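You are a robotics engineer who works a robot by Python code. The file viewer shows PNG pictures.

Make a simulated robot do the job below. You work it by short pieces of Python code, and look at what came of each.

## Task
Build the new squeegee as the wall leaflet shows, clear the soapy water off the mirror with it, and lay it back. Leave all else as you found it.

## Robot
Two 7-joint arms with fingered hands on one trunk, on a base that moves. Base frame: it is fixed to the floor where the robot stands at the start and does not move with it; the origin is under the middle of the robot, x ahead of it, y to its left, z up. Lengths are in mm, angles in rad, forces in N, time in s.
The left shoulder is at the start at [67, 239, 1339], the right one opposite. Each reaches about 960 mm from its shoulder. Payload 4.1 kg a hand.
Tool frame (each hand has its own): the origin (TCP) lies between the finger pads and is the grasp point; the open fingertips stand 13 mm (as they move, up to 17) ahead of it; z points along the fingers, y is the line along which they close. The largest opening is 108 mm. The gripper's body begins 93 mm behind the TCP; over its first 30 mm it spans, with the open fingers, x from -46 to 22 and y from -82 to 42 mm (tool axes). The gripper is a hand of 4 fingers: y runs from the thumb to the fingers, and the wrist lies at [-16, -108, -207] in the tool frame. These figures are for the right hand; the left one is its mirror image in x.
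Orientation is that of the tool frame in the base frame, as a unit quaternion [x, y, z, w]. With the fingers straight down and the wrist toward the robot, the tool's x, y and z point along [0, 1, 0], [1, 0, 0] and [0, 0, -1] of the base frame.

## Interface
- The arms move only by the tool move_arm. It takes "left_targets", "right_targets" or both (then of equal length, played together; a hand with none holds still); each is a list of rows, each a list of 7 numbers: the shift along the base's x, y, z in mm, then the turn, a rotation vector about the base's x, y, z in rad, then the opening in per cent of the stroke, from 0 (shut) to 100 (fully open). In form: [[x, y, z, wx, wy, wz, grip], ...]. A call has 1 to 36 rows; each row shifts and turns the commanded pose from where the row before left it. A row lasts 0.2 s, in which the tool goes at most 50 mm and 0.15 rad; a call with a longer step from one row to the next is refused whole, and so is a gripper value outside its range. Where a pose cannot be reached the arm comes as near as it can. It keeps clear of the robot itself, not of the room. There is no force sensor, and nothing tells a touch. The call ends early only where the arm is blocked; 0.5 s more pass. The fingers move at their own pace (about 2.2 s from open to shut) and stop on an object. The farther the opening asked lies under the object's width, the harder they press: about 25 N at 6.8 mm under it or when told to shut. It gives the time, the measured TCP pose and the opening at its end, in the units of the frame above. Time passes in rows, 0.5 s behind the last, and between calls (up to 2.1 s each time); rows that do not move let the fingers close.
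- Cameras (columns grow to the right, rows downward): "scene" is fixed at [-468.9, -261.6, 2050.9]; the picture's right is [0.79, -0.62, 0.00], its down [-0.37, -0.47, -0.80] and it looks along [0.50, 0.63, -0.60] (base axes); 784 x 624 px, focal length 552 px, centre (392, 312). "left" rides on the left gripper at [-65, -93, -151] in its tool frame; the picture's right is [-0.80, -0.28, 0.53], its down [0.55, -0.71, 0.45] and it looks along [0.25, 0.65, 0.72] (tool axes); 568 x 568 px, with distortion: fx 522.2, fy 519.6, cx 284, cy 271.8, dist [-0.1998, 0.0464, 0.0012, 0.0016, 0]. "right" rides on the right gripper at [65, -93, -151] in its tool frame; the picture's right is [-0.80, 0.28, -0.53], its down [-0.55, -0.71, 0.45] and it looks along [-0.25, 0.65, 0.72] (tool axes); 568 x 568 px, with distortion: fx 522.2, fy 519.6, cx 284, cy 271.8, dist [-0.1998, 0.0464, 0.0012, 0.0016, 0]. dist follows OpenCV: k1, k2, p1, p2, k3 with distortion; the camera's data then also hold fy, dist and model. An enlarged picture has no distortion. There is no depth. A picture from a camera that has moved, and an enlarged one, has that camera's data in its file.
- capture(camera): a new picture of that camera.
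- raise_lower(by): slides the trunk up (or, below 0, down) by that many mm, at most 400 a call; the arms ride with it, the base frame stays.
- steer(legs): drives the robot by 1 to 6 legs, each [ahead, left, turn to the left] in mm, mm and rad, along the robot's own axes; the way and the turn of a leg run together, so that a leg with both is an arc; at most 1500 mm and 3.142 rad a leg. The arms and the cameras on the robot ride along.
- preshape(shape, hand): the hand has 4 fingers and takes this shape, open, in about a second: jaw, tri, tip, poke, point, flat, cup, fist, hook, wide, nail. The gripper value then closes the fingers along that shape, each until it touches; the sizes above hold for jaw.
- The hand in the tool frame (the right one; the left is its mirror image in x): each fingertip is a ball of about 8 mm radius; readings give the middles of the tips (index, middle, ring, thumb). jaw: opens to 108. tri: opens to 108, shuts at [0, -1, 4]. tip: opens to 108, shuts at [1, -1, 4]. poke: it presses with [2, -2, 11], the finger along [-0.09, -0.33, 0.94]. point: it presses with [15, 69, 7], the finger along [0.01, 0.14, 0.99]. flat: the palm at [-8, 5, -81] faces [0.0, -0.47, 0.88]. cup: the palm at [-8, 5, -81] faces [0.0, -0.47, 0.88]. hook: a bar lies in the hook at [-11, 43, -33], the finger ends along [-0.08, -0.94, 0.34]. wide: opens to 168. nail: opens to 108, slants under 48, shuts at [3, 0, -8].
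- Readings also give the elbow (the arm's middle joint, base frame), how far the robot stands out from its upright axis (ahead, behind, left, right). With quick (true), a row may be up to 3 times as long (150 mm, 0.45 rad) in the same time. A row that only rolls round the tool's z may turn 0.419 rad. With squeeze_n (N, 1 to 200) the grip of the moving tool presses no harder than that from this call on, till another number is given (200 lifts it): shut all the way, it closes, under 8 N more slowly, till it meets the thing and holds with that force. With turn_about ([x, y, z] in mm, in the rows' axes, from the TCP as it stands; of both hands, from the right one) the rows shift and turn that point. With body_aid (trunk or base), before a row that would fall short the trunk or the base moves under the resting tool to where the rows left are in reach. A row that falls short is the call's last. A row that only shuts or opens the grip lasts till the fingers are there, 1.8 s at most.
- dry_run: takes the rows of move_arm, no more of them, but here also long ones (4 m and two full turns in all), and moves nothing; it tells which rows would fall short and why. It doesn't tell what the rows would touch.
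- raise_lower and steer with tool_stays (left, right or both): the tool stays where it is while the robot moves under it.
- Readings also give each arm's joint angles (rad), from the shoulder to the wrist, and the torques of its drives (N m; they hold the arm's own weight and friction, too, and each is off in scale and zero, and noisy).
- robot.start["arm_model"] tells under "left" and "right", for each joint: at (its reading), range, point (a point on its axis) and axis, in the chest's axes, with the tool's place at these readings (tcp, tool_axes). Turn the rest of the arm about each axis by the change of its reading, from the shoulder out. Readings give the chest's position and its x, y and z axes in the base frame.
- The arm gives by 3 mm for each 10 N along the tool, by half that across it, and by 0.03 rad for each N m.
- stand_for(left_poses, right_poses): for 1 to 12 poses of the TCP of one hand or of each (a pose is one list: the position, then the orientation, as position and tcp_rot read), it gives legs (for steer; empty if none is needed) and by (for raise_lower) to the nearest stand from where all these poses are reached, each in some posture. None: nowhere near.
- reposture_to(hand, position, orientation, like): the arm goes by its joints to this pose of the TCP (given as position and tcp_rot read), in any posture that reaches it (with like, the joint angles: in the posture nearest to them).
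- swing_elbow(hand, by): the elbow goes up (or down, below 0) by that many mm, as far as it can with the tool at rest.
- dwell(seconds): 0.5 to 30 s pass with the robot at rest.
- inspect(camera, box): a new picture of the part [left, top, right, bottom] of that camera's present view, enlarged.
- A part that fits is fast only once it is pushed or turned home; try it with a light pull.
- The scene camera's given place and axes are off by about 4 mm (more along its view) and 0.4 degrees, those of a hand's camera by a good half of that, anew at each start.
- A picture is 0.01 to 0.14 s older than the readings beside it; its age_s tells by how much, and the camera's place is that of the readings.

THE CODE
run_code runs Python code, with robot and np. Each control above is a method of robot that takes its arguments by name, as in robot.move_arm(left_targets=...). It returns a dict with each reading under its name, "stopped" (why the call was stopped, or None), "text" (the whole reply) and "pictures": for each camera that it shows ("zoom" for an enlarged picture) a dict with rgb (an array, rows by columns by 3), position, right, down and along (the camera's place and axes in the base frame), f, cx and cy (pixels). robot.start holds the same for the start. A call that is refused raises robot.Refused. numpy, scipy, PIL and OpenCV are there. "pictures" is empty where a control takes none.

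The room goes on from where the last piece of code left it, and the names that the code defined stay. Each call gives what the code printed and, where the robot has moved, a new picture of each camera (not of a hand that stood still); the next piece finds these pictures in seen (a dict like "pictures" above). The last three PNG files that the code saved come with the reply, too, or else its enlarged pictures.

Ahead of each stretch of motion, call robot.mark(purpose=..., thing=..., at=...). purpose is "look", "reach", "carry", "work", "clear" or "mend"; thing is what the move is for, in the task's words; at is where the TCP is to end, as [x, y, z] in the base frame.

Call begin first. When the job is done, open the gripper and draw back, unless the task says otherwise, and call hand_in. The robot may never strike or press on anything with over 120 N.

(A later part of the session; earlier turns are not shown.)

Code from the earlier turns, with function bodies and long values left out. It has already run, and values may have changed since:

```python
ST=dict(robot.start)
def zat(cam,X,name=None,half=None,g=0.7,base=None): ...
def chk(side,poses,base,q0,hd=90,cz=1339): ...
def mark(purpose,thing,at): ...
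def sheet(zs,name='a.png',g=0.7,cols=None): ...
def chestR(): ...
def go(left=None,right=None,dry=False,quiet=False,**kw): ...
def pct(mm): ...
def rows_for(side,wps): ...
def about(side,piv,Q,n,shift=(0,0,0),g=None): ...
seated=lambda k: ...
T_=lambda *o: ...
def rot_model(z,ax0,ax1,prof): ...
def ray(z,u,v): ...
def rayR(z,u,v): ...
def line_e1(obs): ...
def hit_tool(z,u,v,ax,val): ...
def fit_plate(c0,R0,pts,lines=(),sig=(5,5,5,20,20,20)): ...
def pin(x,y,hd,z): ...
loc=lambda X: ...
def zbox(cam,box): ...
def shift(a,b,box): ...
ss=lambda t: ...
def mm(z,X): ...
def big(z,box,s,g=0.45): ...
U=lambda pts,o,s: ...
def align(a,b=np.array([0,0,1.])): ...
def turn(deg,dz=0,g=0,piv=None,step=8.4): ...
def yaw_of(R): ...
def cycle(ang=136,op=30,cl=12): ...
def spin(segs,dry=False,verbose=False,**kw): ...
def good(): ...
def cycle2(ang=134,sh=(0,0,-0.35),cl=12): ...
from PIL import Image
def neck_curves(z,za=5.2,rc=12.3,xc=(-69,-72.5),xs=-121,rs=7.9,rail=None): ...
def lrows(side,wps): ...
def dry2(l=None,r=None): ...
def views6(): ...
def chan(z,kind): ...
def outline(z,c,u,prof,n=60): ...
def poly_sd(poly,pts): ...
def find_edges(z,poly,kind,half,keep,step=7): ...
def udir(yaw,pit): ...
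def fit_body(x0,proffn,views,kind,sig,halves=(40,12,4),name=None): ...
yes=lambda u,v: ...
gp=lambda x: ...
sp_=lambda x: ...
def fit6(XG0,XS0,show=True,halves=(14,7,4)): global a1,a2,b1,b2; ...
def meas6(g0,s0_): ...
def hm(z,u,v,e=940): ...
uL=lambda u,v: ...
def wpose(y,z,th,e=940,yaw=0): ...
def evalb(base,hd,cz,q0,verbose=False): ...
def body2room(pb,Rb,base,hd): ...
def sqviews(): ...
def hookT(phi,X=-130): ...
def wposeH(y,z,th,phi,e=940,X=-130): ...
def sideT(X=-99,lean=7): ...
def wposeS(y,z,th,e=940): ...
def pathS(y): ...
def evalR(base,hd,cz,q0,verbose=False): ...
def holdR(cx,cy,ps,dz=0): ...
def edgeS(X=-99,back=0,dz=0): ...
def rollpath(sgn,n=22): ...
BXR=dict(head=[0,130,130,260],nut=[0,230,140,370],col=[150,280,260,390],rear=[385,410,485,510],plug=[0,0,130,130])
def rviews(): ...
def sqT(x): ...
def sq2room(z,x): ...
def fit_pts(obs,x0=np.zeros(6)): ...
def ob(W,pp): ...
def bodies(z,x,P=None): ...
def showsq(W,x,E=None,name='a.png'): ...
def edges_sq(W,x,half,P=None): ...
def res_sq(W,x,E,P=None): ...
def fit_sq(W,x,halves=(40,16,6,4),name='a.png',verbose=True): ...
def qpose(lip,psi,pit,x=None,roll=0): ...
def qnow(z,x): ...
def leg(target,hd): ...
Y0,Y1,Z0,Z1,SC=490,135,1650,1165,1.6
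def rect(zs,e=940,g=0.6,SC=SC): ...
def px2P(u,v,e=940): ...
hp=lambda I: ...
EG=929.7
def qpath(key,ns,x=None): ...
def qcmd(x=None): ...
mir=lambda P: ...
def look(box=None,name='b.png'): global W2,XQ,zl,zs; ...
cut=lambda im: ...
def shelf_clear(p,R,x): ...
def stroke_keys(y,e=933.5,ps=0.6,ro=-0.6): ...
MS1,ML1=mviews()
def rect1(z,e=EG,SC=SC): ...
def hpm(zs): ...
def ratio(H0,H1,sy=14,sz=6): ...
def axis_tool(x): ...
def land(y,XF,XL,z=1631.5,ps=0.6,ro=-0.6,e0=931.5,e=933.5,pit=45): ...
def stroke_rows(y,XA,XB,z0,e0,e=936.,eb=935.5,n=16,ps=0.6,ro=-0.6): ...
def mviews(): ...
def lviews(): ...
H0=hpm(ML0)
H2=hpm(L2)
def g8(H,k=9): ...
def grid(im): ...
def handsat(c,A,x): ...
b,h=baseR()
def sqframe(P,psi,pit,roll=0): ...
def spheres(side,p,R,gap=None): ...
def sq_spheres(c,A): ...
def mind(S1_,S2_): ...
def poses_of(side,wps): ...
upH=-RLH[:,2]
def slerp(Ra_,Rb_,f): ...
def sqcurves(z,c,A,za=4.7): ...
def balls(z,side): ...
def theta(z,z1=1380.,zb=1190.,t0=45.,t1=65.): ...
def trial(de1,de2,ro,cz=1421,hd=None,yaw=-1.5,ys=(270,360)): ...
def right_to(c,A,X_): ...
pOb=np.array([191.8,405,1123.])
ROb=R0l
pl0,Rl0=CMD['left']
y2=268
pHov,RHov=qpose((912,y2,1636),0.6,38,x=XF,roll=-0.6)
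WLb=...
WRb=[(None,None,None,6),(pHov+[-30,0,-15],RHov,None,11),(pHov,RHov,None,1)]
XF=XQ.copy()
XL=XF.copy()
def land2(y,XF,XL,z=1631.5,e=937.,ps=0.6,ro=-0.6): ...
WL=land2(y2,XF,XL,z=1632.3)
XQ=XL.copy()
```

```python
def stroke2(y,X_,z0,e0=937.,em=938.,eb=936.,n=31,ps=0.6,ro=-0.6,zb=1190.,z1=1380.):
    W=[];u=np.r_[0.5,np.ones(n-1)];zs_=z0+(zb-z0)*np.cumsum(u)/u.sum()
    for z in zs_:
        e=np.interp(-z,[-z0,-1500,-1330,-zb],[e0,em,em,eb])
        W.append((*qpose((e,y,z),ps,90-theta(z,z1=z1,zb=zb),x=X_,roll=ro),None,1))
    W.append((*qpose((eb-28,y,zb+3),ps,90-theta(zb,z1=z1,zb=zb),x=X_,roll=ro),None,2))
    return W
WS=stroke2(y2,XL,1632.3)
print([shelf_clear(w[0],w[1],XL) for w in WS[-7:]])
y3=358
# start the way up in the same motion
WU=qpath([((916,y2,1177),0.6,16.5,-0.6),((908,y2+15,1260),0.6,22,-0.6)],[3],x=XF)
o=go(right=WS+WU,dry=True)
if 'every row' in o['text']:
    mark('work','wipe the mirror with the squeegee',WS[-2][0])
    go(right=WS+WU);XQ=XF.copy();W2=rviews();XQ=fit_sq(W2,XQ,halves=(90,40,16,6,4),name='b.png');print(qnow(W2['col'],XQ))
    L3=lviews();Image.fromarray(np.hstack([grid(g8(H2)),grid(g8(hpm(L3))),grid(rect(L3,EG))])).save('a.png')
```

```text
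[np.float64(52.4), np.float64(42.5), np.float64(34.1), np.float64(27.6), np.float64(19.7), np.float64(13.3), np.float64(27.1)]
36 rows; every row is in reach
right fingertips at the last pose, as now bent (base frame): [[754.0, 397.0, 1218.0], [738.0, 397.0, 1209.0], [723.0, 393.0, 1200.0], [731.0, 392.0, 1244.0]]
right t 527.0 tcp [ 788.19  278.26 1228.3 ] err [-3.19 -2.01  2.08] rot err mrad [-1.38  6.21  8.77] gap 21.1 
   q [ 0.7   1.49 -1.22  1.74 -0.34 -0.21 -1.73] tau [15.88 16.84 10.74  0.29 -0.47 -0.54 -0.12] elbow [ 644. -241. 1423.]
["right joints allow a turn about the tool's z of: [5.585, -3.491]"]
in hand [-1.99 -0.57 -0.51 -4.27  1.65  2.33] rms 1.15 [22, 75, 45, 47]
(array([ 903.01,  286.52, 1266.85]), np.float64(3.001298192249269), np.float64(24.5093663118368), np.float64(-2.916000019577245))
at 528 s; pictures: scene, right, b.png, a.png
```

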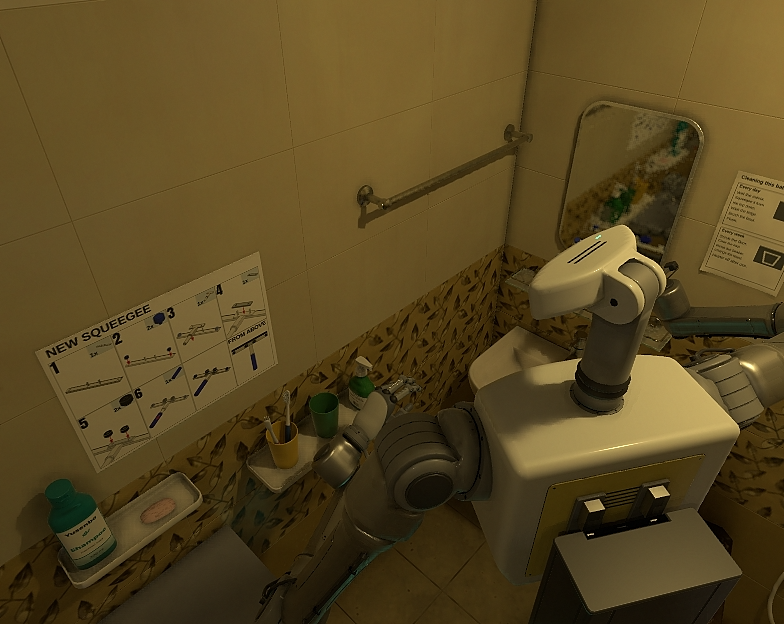

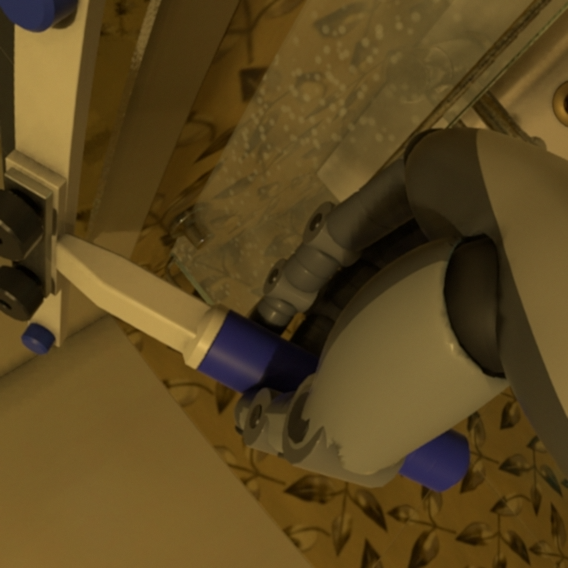

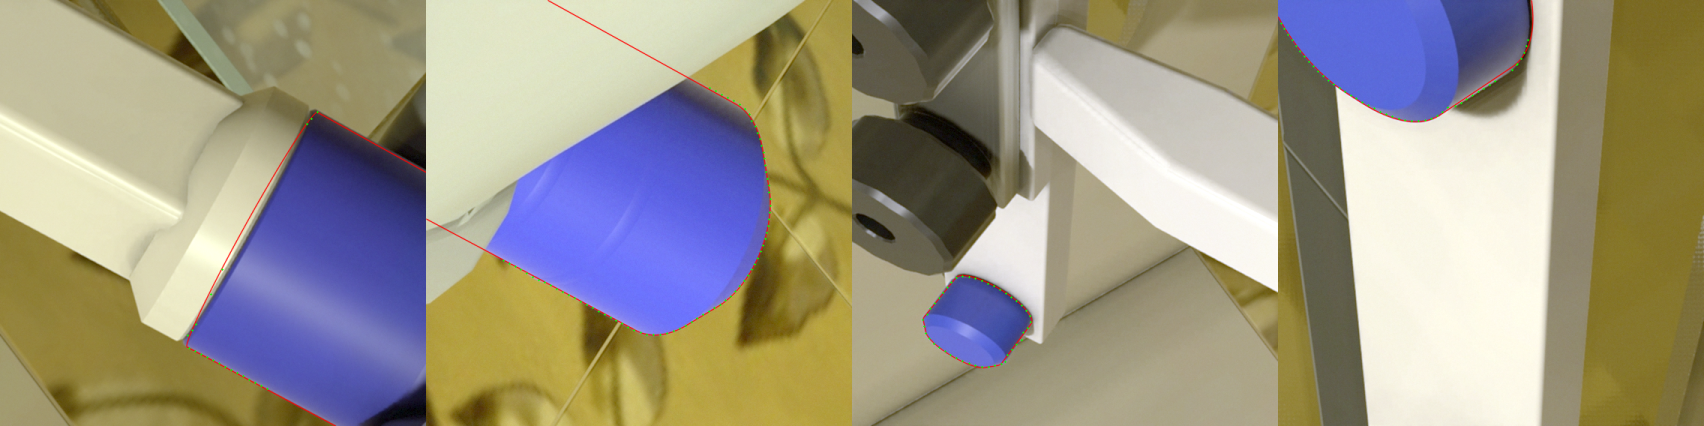

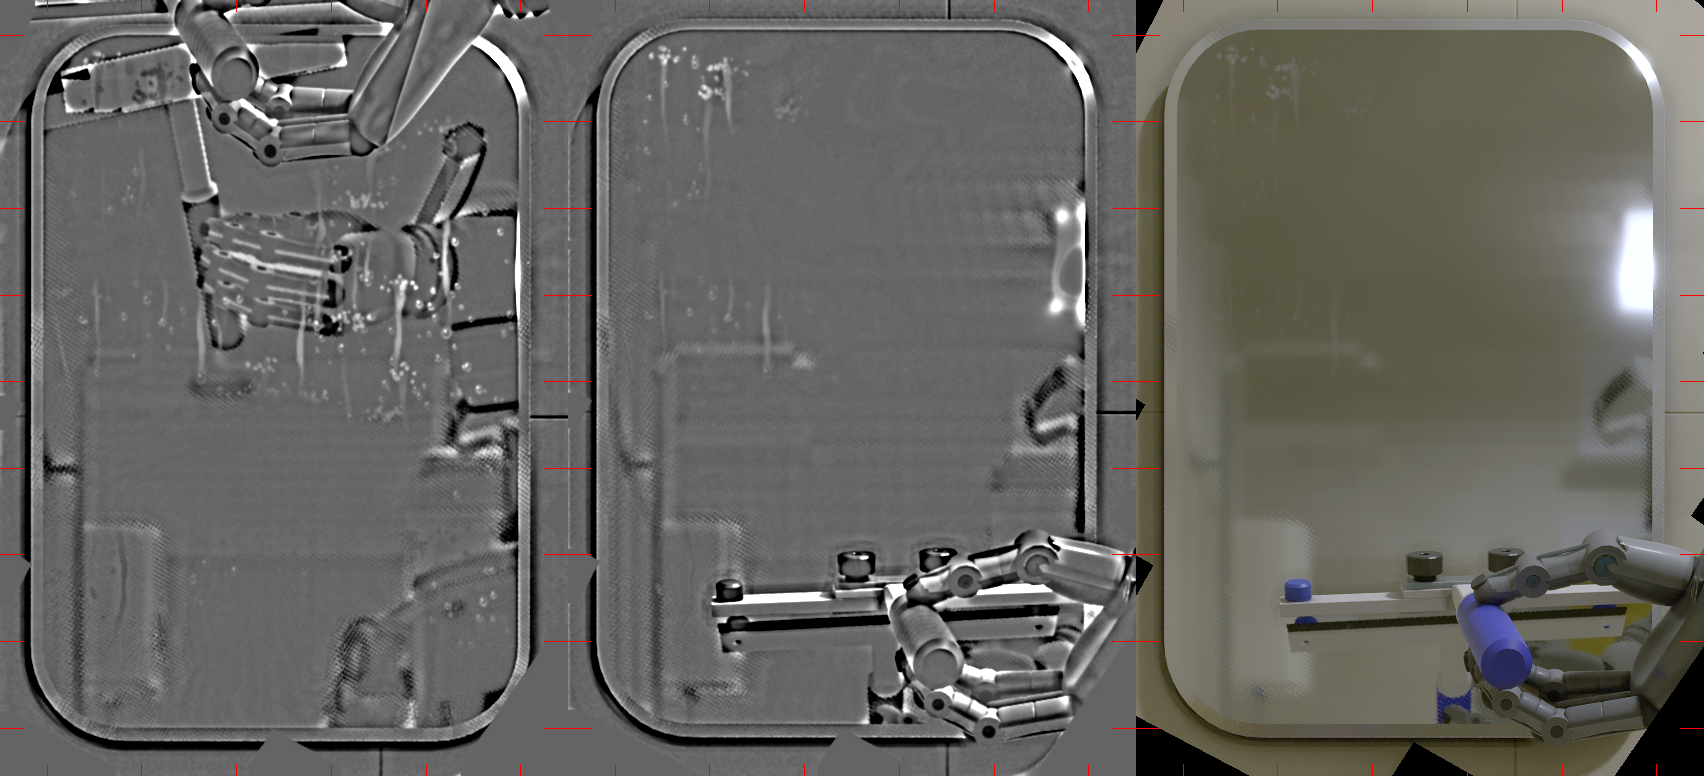

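```python
XF=XQ.copy();XF[5]+=0.8;XF[4]=2.6
WU=qpath([((908,y2+15,1260),0.6,22,-0.6),((908,y3-5,1590),0.6,36,-0.6),((917,y3,1633),0.6,37.5,-0.6)],[9,2],x=XF)
o=go(right=WU,dry=True)
if 'every row' in o['text']:
    mark('carry','squeegee to the top of the mirror',WU[-1][0])
    go(right=WU);XQ=XF.copy();look()
    L4=lviews();Image.fromarray(np.hstack([grid(g8(H2)),grid(g8(hpm(L4))),grid(rect(L4,EG))])).save('c.png')
```

```text
11 rows; every row is in reach
right fingertips at the last pose, as now bent (base frame): [[769.0, 475.0, 1564.0], [753.0, 476.0, 1552.0], [741.0, 472.0, 1541.0], [740.0, 468.0, 1584.0]]
right t 531.2 tcp [ 813.4   352.24 1569.4 ] err [-0.45 -2.28 -0.09] rot err mrad [-1.72 -1.69  6.09] gap 20.8 
   q [ 1.9   1.56 -1.87  1.8   0.83 -0.44 -2.66] tau [19.33  0.82 10.95 -3.78 -1.45  0.55 -0.08] elbow [ 622. -190. 1594.]
["right joints allow a turn about the tool's z of: [0.349, -3.84]"]
in hand [-2.22 -0.52 -0.26 -4.32  2.    1.35] rms 1.06 [27, 75, 45, 46]
lip (array([ 915.39,  352.19, 1634.02]), np.float64(-1.3238556766530452), np.float64(38.112293318041786), np.float64(0.6605898411591281)) [[917.1, 462.2, 1635.0], [913.6, 242.2, 1633.0]] 
tips [[9.6, 18.2, 4.1], [-10.4, 16.6, 4.0], [-28.0, 16.8, 0.3], [0.7, -17.7, 1.6]] F [ 1.59  6.25 -0.99]
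at 531 s; pictures: scene, right, a.png, b.png, c.png
```

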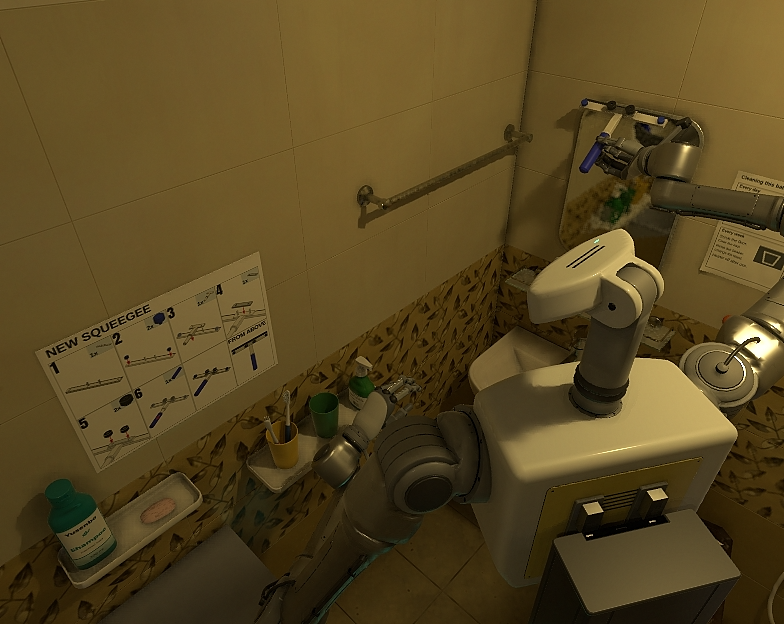

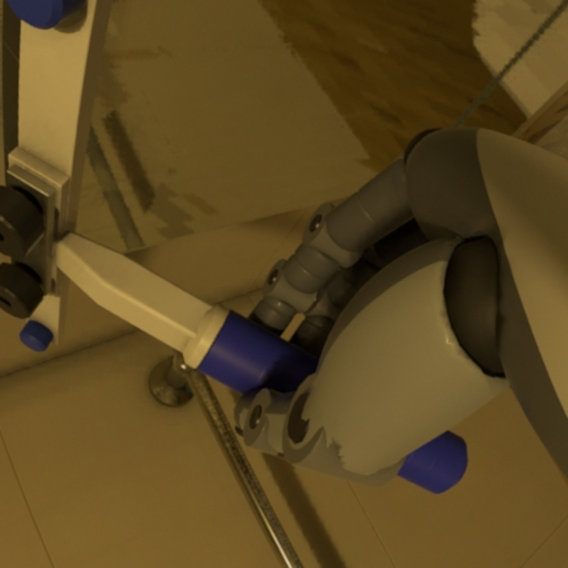

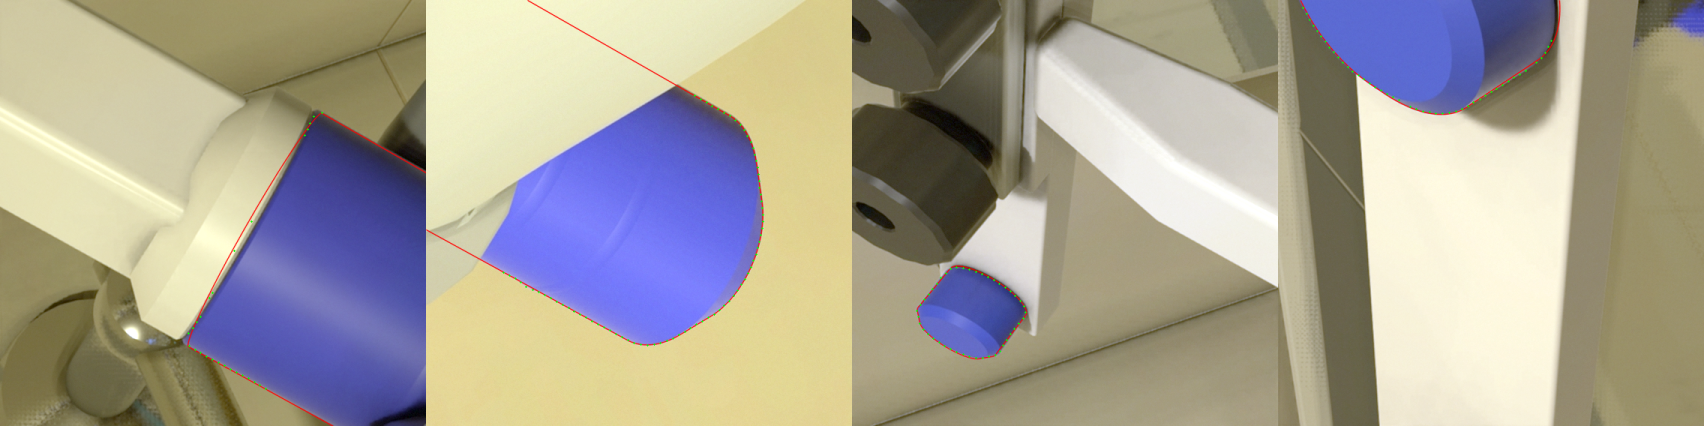

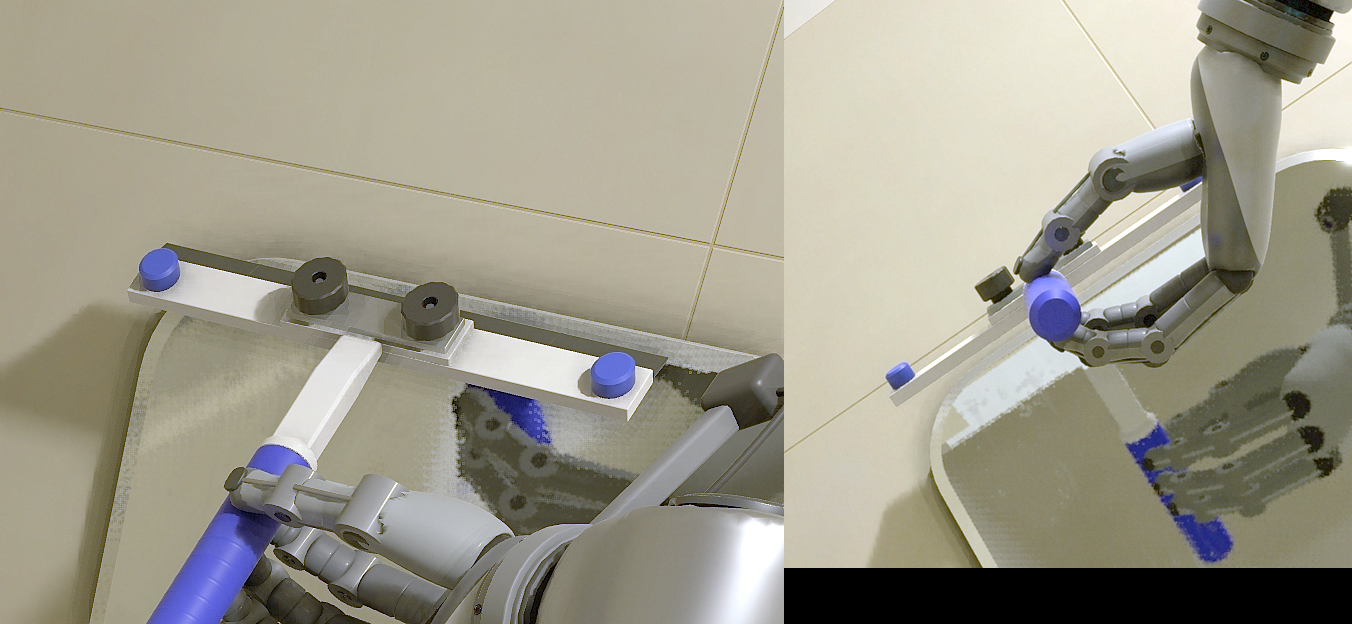

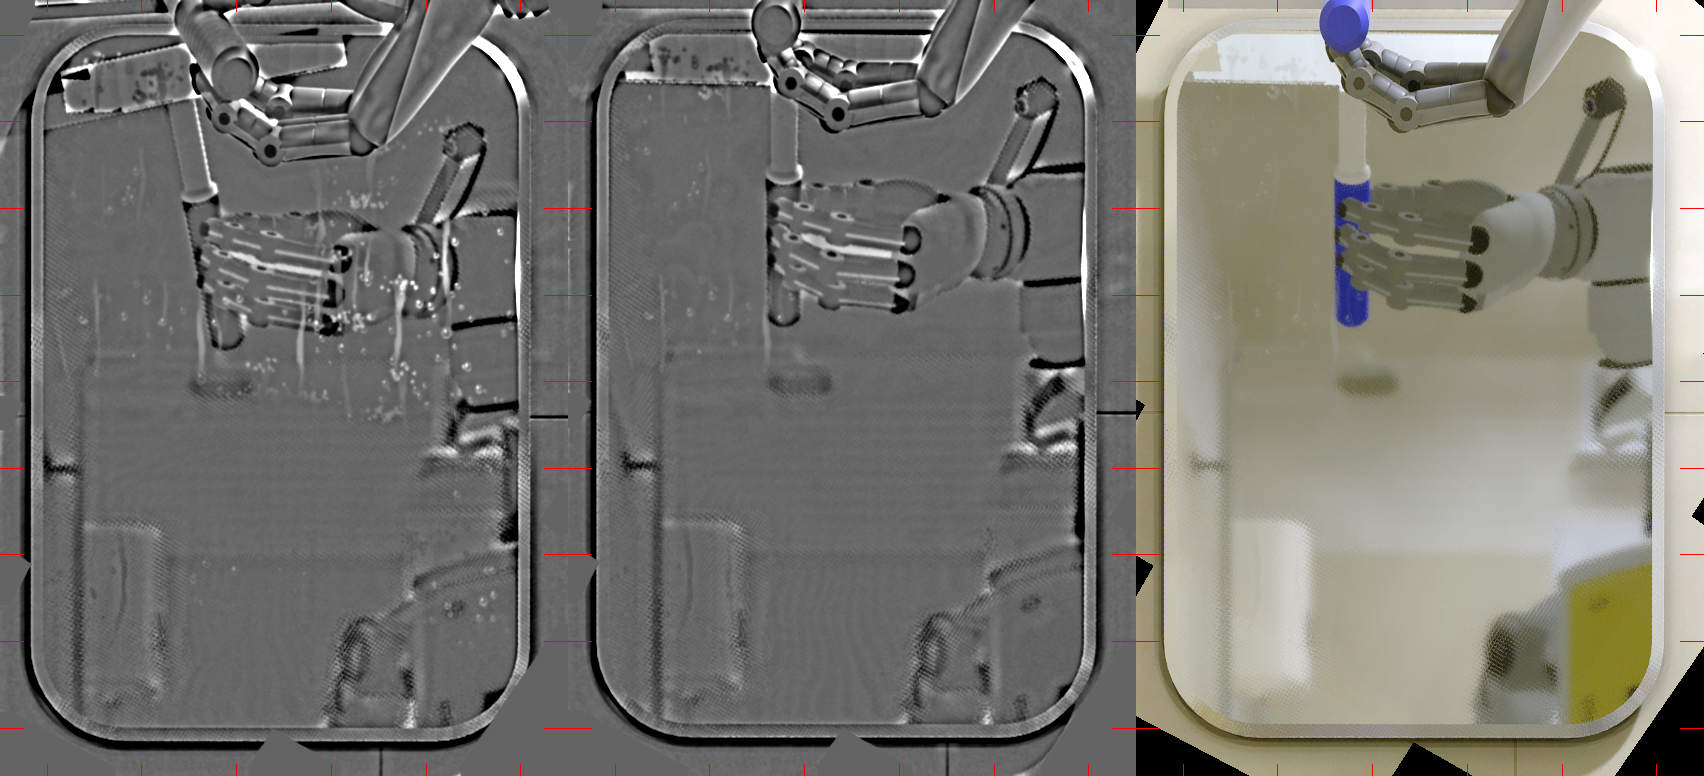

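```python
XF=XQ.copy();XL=XF.copy();XL[4]=-4.0;XL[2]=1.0;XL[0]-=0.3
y3=361
WL=land2(y3,XF,XL,z=1632.3,e=935.5);WL[0]=(WL[0][0],WL[0][1],None,1);stF=dict(ST)
mark('work','wipe the mirror with the squeegee',WL[-1][0])
go(right=WL);XQ=XL.copy();look();print(qcmd(XL))
```

```text
right t 532.7 tcp [ 840.54  356.58 1556.6 ] err [-2.58 -1.15  1.58] rot err mrad [-0.61 -4.2   5.44] gap 20.9 
   q [ 1.89  1.53 -1.91  1.71  0.9  -0.34 -2.77] tau [18.47  1.81 10.23 -5.03 -1.03  0.24  0.19] elbow [ 624. -176. 1589.]
["right joints allow a turn about the tool's z of: [0.0, -3.491]"]
in hand [-2.56 -0.52  0.87 -4.57 -3.39  1.15] rms 1.03 [7, 67, 42, 32]
lip (array([ 933.15,  360.57, 1633.34]), np.float64(0.6005336062177524), np.float64(44.604447853813426), np.float64(-0.6756534417194326)) [[932.9, 470.6, 1632.4], [933.4, 250.6, 1634.3]] 
tips [[8.7, 16.1, 3.4], [-10.4, 16.6, 4.0], [-27.5, 17.3, -0.6], [-0.9, -19.5, 2.9]] F [-4.2  -2.23 -0.05]
(array([ 935.5,  361. , 1632.3]), np.float64(0.5999999999999994), np.float64(45.00000000000001), np.float64(-0.6000000000000001))
at 533 s; pictures: scene, right, a.png, b.png
```

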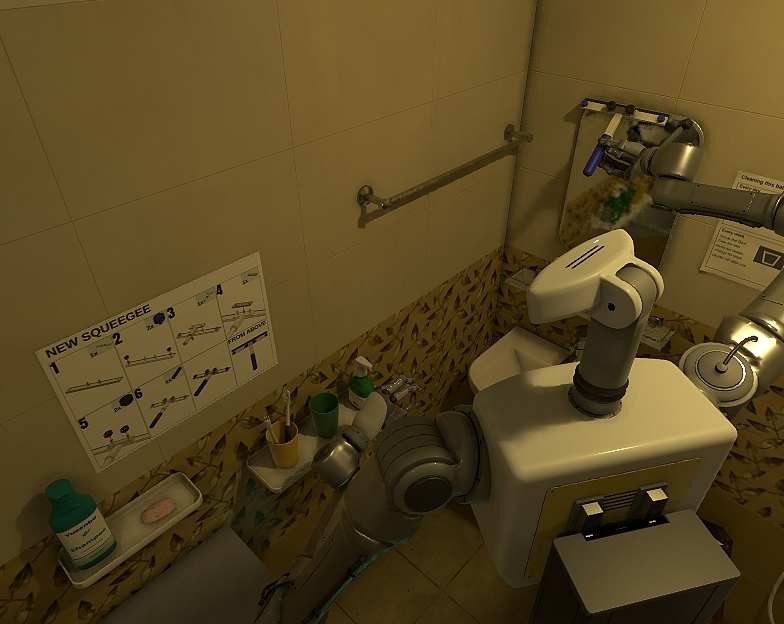

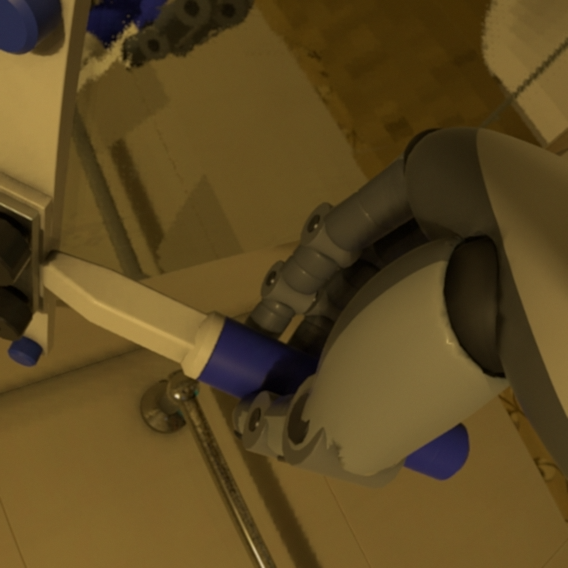

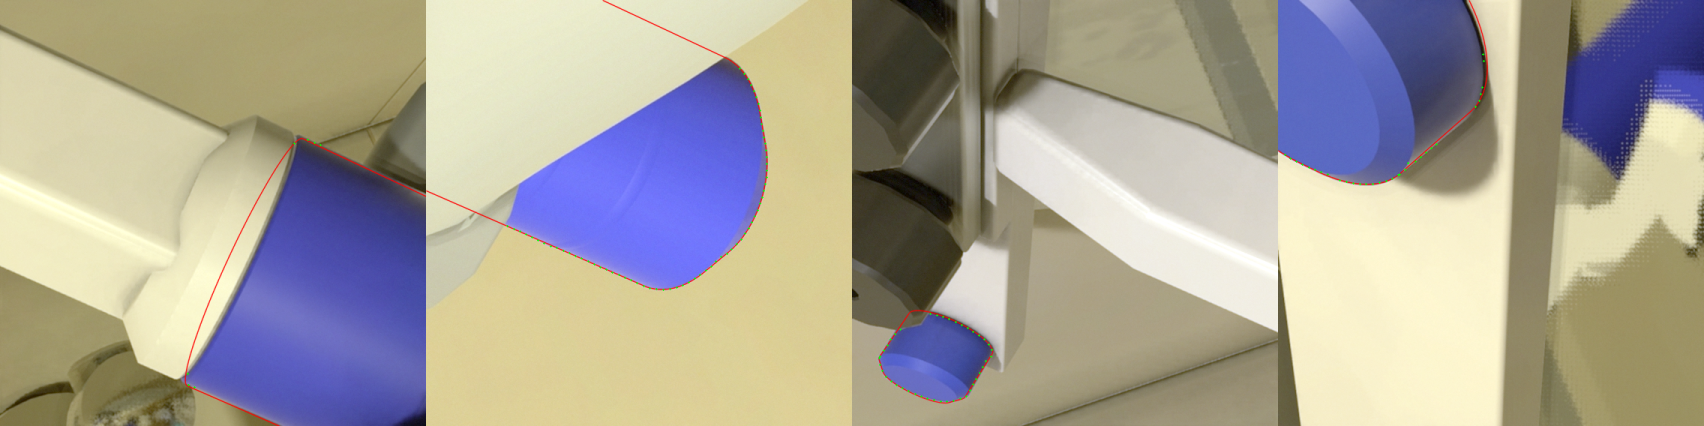

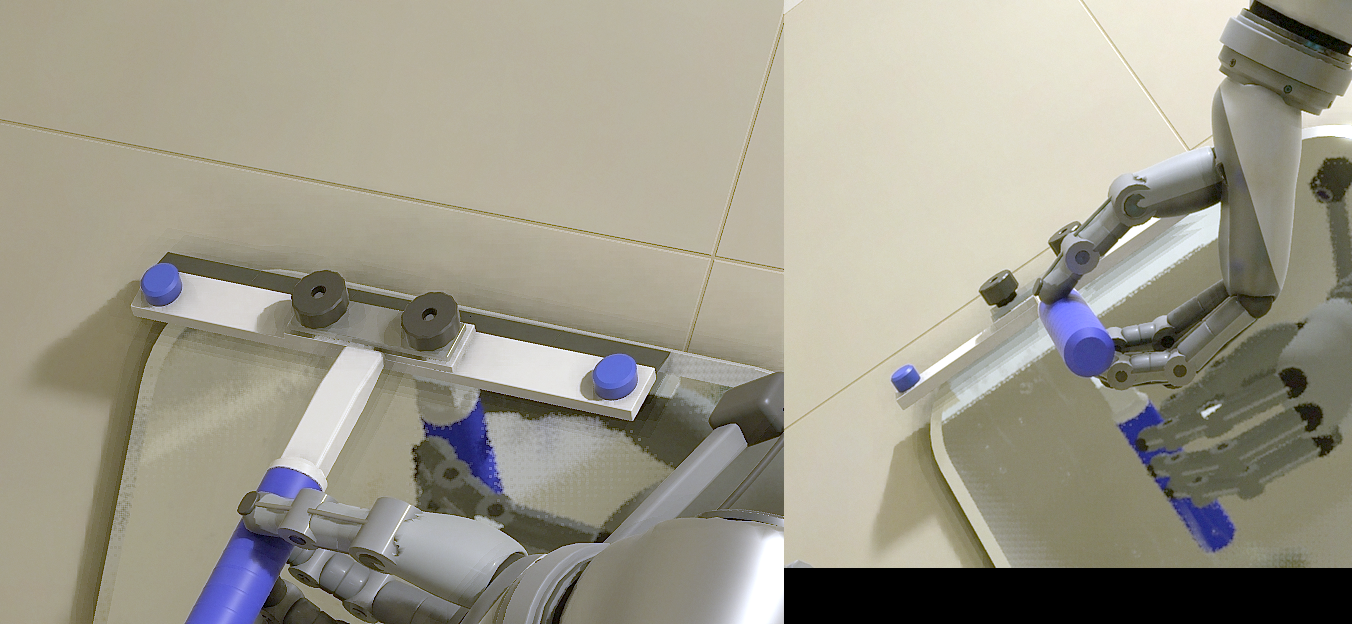

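```python
WS=stroke2(y3,XL,1632.3,e0=935.5,em=937.,eb=935.5)
print([shelf_clear(w[0],w[1],XL) for w in WS[-7:]])
pE_,RE_=qpose((850,y3,1205),6,22,x=XF,roll=-0.6)
WU=[(pE_,RE_,None,3)]
print(shelf_clear(pE_,RE_,XF))
o=go(right=WS+WU,dry=True)
if 'every row' in o['text']:
    mark('work','wipe the mirror with the squeegee',WS[-2][0])
    go(right=WS+WU);XQ=XF.copy();W2=rviews();XQ=fit_sq(W2,XQ,halves=(90,40,16,6,4),name='b.png');print(qnow(W2['col'],XQ))
    L5=lviews();Image.fromarray(np.hstack([grid(g8(hpm(L3),12)),grid(g8(hpm(L5),12)),grid(rect(L5,EG))])).save('a.png')
```

```text
[np.float64(51.5), np.float64(41.7), np.float64(33.3), np.float64(26.9), np.float64(18.9), np.float64(12.6), np.float64(26.4)]
80.6
36 rows; every row is in reach
right fingertips at the last pose, as now bent (base frame): [[688.0, 456.0, 1162.0], [671.0, 454.0, 1154.0], [656.0, 449.0, 1146.0], [666.0, 448.0, 1190.0]]
right t 540.6 tcp [ 733.13  345.53 1171.7 ] err [-1.74 -0.96  0.46] rot err mrad [-1.64  3.51  8.64] gap 21.0 
   q [ 0.64  1.26 -1.13  1.71 -0.18 -0.26 -2.01] tau [17.63 15.69 10.69  1.97 -0.86 -0.05 -0.12] elbow [ 641. -196. 1341.]
["right joints allow a turn about the tool's z of: [6.283, -3.491]"]
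in hand [-2.91 -0.5  -1.98 -4.42  1.56  2.85] rms 1.38 [26, 65, 45, 7]
(array([ 847.03,  363.91, 1205.32]), np.float64(7.975896222188687), np.float64(22.361834982454866), np.float64(-1.2713461383587477))
at 541 s; pictures: scene, right, b.png, a.png
```

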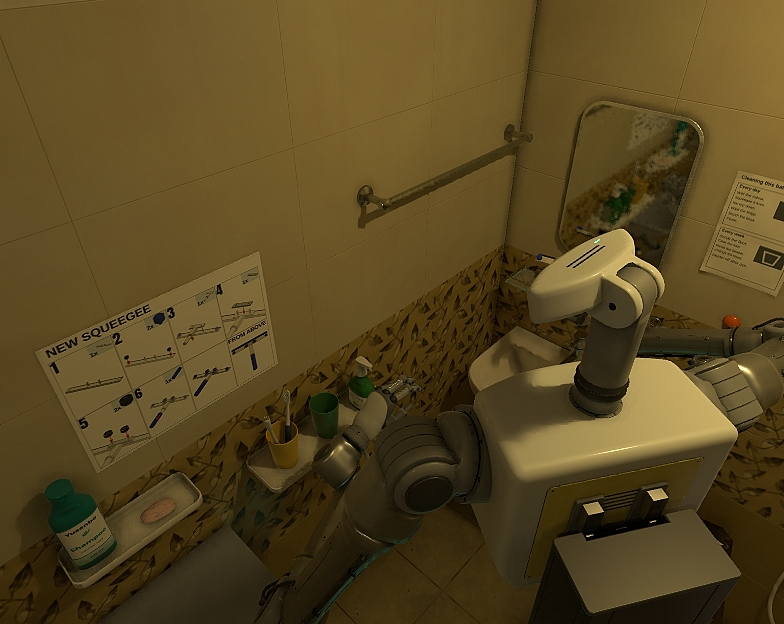

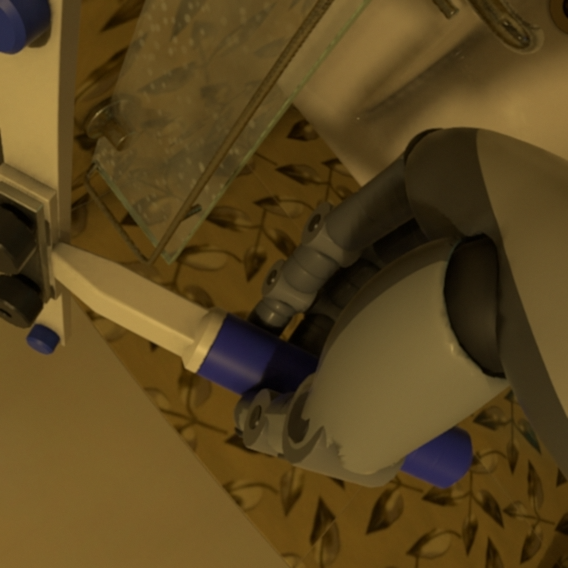

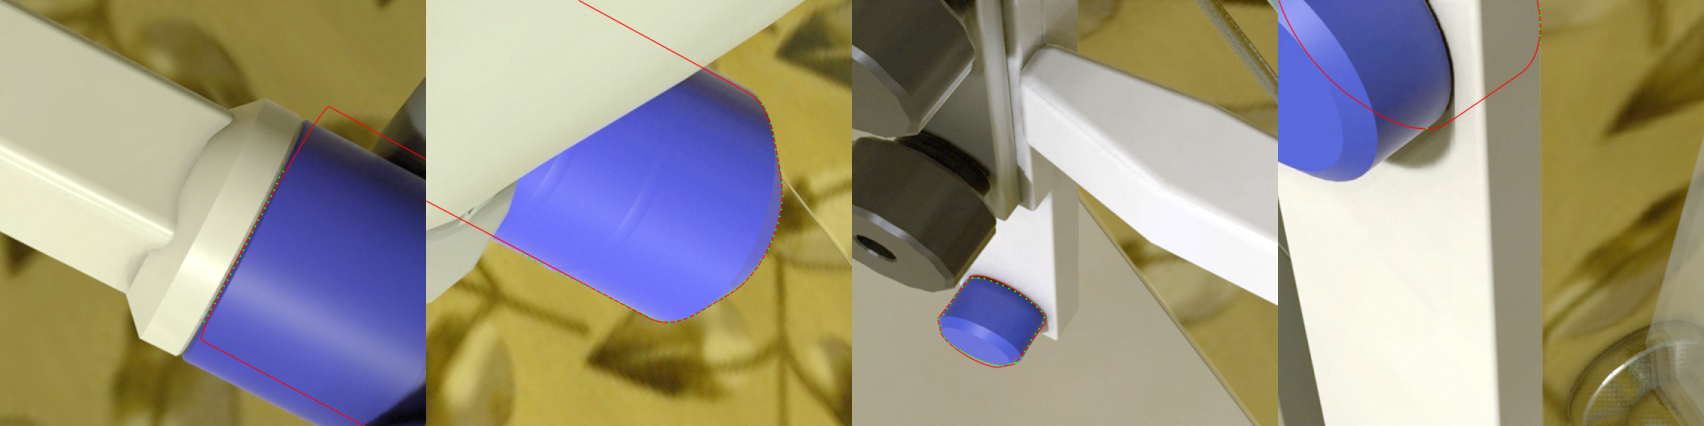

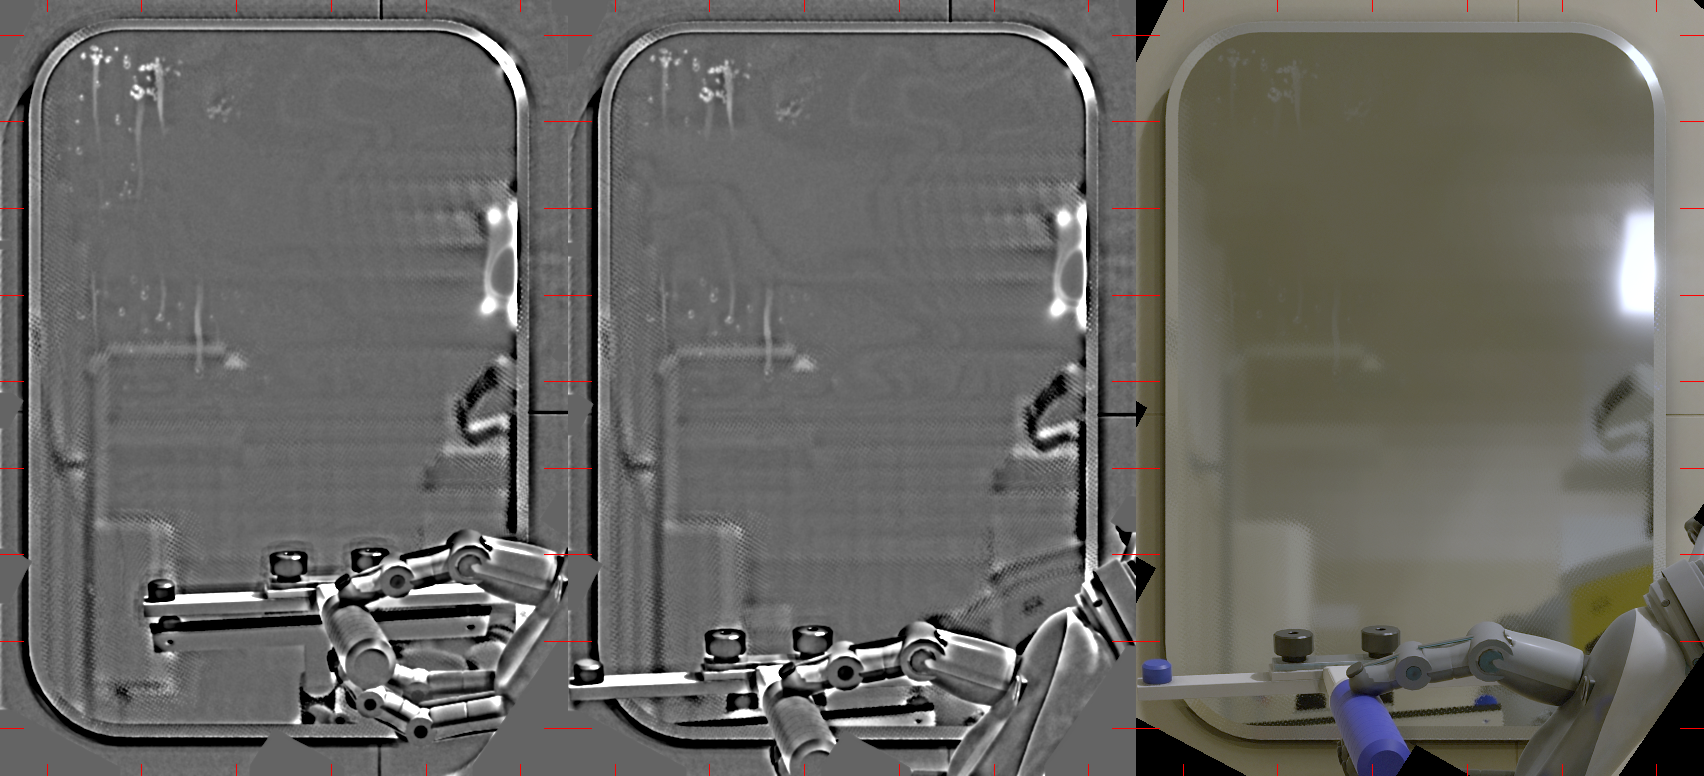

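```python
XQ=np.array([-2.2,0.2,-0.3,-4.4,1.6,4.5]);W2=rviews();XQ=fit_sq(W2,XQ,halves=(60,30,12,6,4),name='b.png');print(qnow(W2['col'],XQ))
def tiles(Hn,Href=H0):
    # best shift first
    m=np.clip(Href-4,0,30);m[:45]=0;m[:, :60]=0;m[:,500:]=0;m[560:]=0
    best=max(((np.sum(m[:400,:260]*np.roll(Hn,(dy,dx),(0,1))[:400,:260]),dy,dx) for dy in range(-7,8) for dx in range(-7,8)))
    Hs=np.roll(Hn,best[1:],(0,1));out=np.zeros((8,5))
    ys=(Y0-np.linspace(460.5,164.5,6))*SC;zs_=(Z0-np.linspace(1628,1195,9))*SC
    for i in range(8):
        for j in range(5):
            sl=(slice(int(zs_[i]+14),int(zs_[i+1]-14)),slice(int(ys[j]+12),int(ys[j+1]-12)));w=np.clip(Href[sl]-4,0,30)
            out[i,j]=(w*Hs[sl]).sum()/max((w*Href[sl]).sum(),1)
    return best[1:],out.round(2)
for nm,Lx in(('ML1',ML1),('L3',L3),('L5',L5)): print(nm,*tiles(hpm(Lx)),sep='\n')
zz1=zat('left',(EG,400,1590),half=48);zz2=zat('left',(EG,400,1440),half=48)
sheet([zz1,zz2],'a.png',g=0.6)
```

```text
in hand [-2.31 -0.62  0.07 -7.05  0.14  3.27] rms 1.52 [38, 76, 44, 26]
(array([ 845.87,  363.78, 1210.21]), np.float64(8.413059202843217), np.float64(23.717559261407846), np.float64(-4.11541095725219))
ML1
(1, 0)
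[[ 0.68  0.49  0.03  0.01  0.42]
 [ 0.02  0.07  0.05  0.21  0.02]
 [ 0.03  0.02  0.04  0.41  0.3 ]
 [ 0.37  0.4   0.42  0.55  0.05]
 [ 0.08  0.1   0.12  0.46  0.35]
 [ 0.07  0.03  0.07  0.47  0.98]
 [ 0.4   0.67  0.24  0.55  0.93]
 [ 0.93 -0.14 -0.59  1.53 -0.04]]
L3
(4, 3)
[[ 0.64  0.31  0.01  0.01  0.46]
 [ 0.24  0.06  0.02  0.02  0.06]
 [ 0.02  0.03  0.03  0.04  0.1 ]
 [ 0.13  0.17  0.03  0.02  0.02]
 [ 0.07  0.03  0.02  0.02 -0.08]
 [ 0.02  0.03  0.03  0.05  0.06]
 [ 0.04  1.42 -2.21 -0.11 -0.04]
 [ 0.22  0.04  0.05  0.94  0.01]]
L5
(2, 2)
[[ 0.44  0.27  0.01  0.01  0.49]
 [ 0.02  0.08  0.02  0.02  0.08]
 [ 0.01  0.03  0.03  0.04  0.1 ]
 [ 0.13  0.17  0.03  0.01  0.02]
 [ 0.05  0.04  0.01  0.02 -0.1 ]
 [ 0.03  0.03  0.03  0.02  0.04]
 [-0.01  0.15  0.03 -0.    0.18]
 [ 0.26  0.08 -0.62  0.21  0.15]]
at 541 s; pictures: b.png, a.png
```

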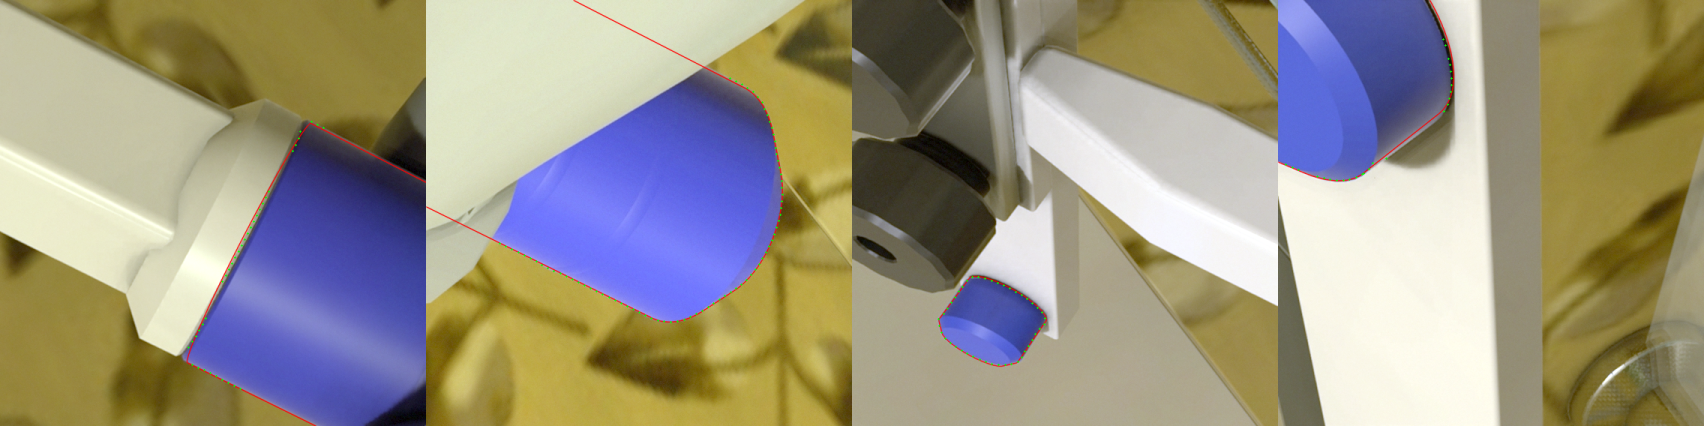

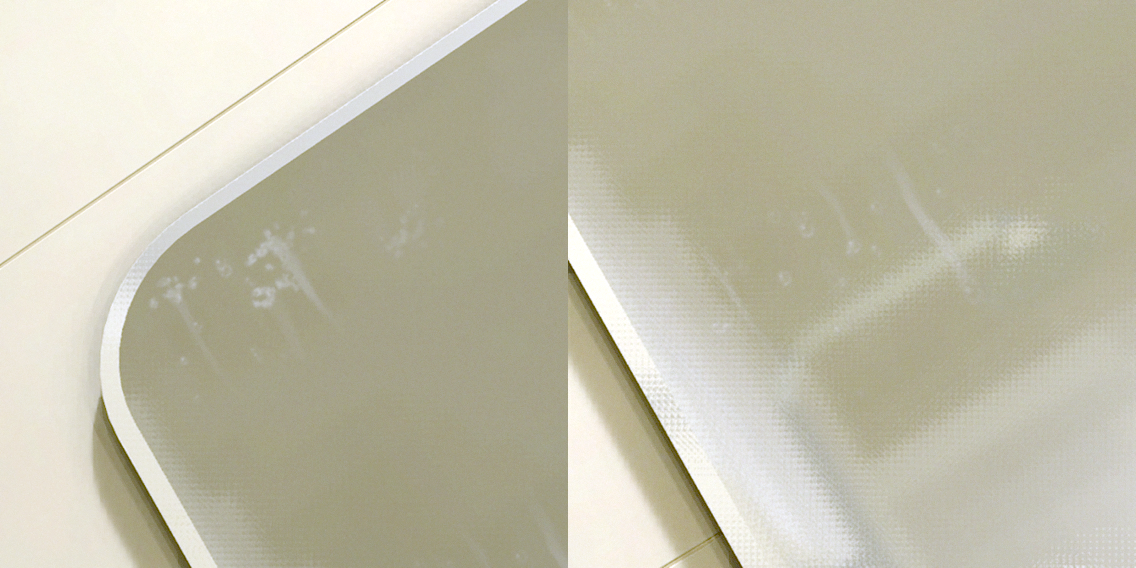

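```python
XF=XQ.copy();XF[4]=1.2;XF[3]=-6.3;XF[5]=3.0
p1,R1=qpose((893,y3,1590),-1.3,35,x=XF,roll=0);p2,R2=qpose((917,y3,1633),-1.3,36,x=XF,roll=0)
WU=[(p1,R1,None,9),(p2,R2,None,2)]
o=go(right=WU,dry=True)
if 'every row' in o['text']:
    mark('mend','squeegee to the top of the mirror',p2)
    go(right=WU);XQ=XF.copy();look()
    L6=lviews();Image.fromarray(np.hstack([grid(g8(hpm(L4),12)),grid(g8(hpm(L6),12)),grid(rect(L6,EG))])).save('c.png')
```

```text
11 rows; every row is in reach
right fingertips at the last pose, as now bent (base frame): [[766.0, 481.0, 1566.0], [752.0, 481.0, 1555.0], [738.0, 480.0, 1543.0], [739.0, 473.0, 1588.0]]
right t 543.8 tcp [ 811.99  357.71 1574.3 ] err [-0.88 -3.22  2.47] rot err mrad [ 3.61 -0.57  5.44] gap 21.5 
   q [ 1.7   1.55 -1.58  1.8   0.9  -0.5  -2.72] tau [19.04  3.6  11.54 -3.02 -1.57  0.68 -0.13] elbow [ 632. -187. 1566.]
["right joints allow a turn about the tool's z of: [0.349, -3.84]"]
in hand [-2.47 -0.52  0.11 -6.95  1.97  1.08] rms 1.01 [19, 76, 45, 46]
lip (array([ 917.12,  354.49, 1634.12]), np.float64(-3.4820019610626716), np.float64(35.070307018449725), np.float64(1.0067038254986043)) [[922.7, 464.3, 1635.7], [911.5, 244.6, 1632.5]] 
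tips [[9.2, 16.7, 3.3], [-9.1, 16.4, 3.9], [-26.6, 16.9, 0.7], [0.0, -17.9, 2.5]] F [ 4.88  8.44 -0.23]
at 544 s; pictures: scene, right, a.png, b.png, c.png
```

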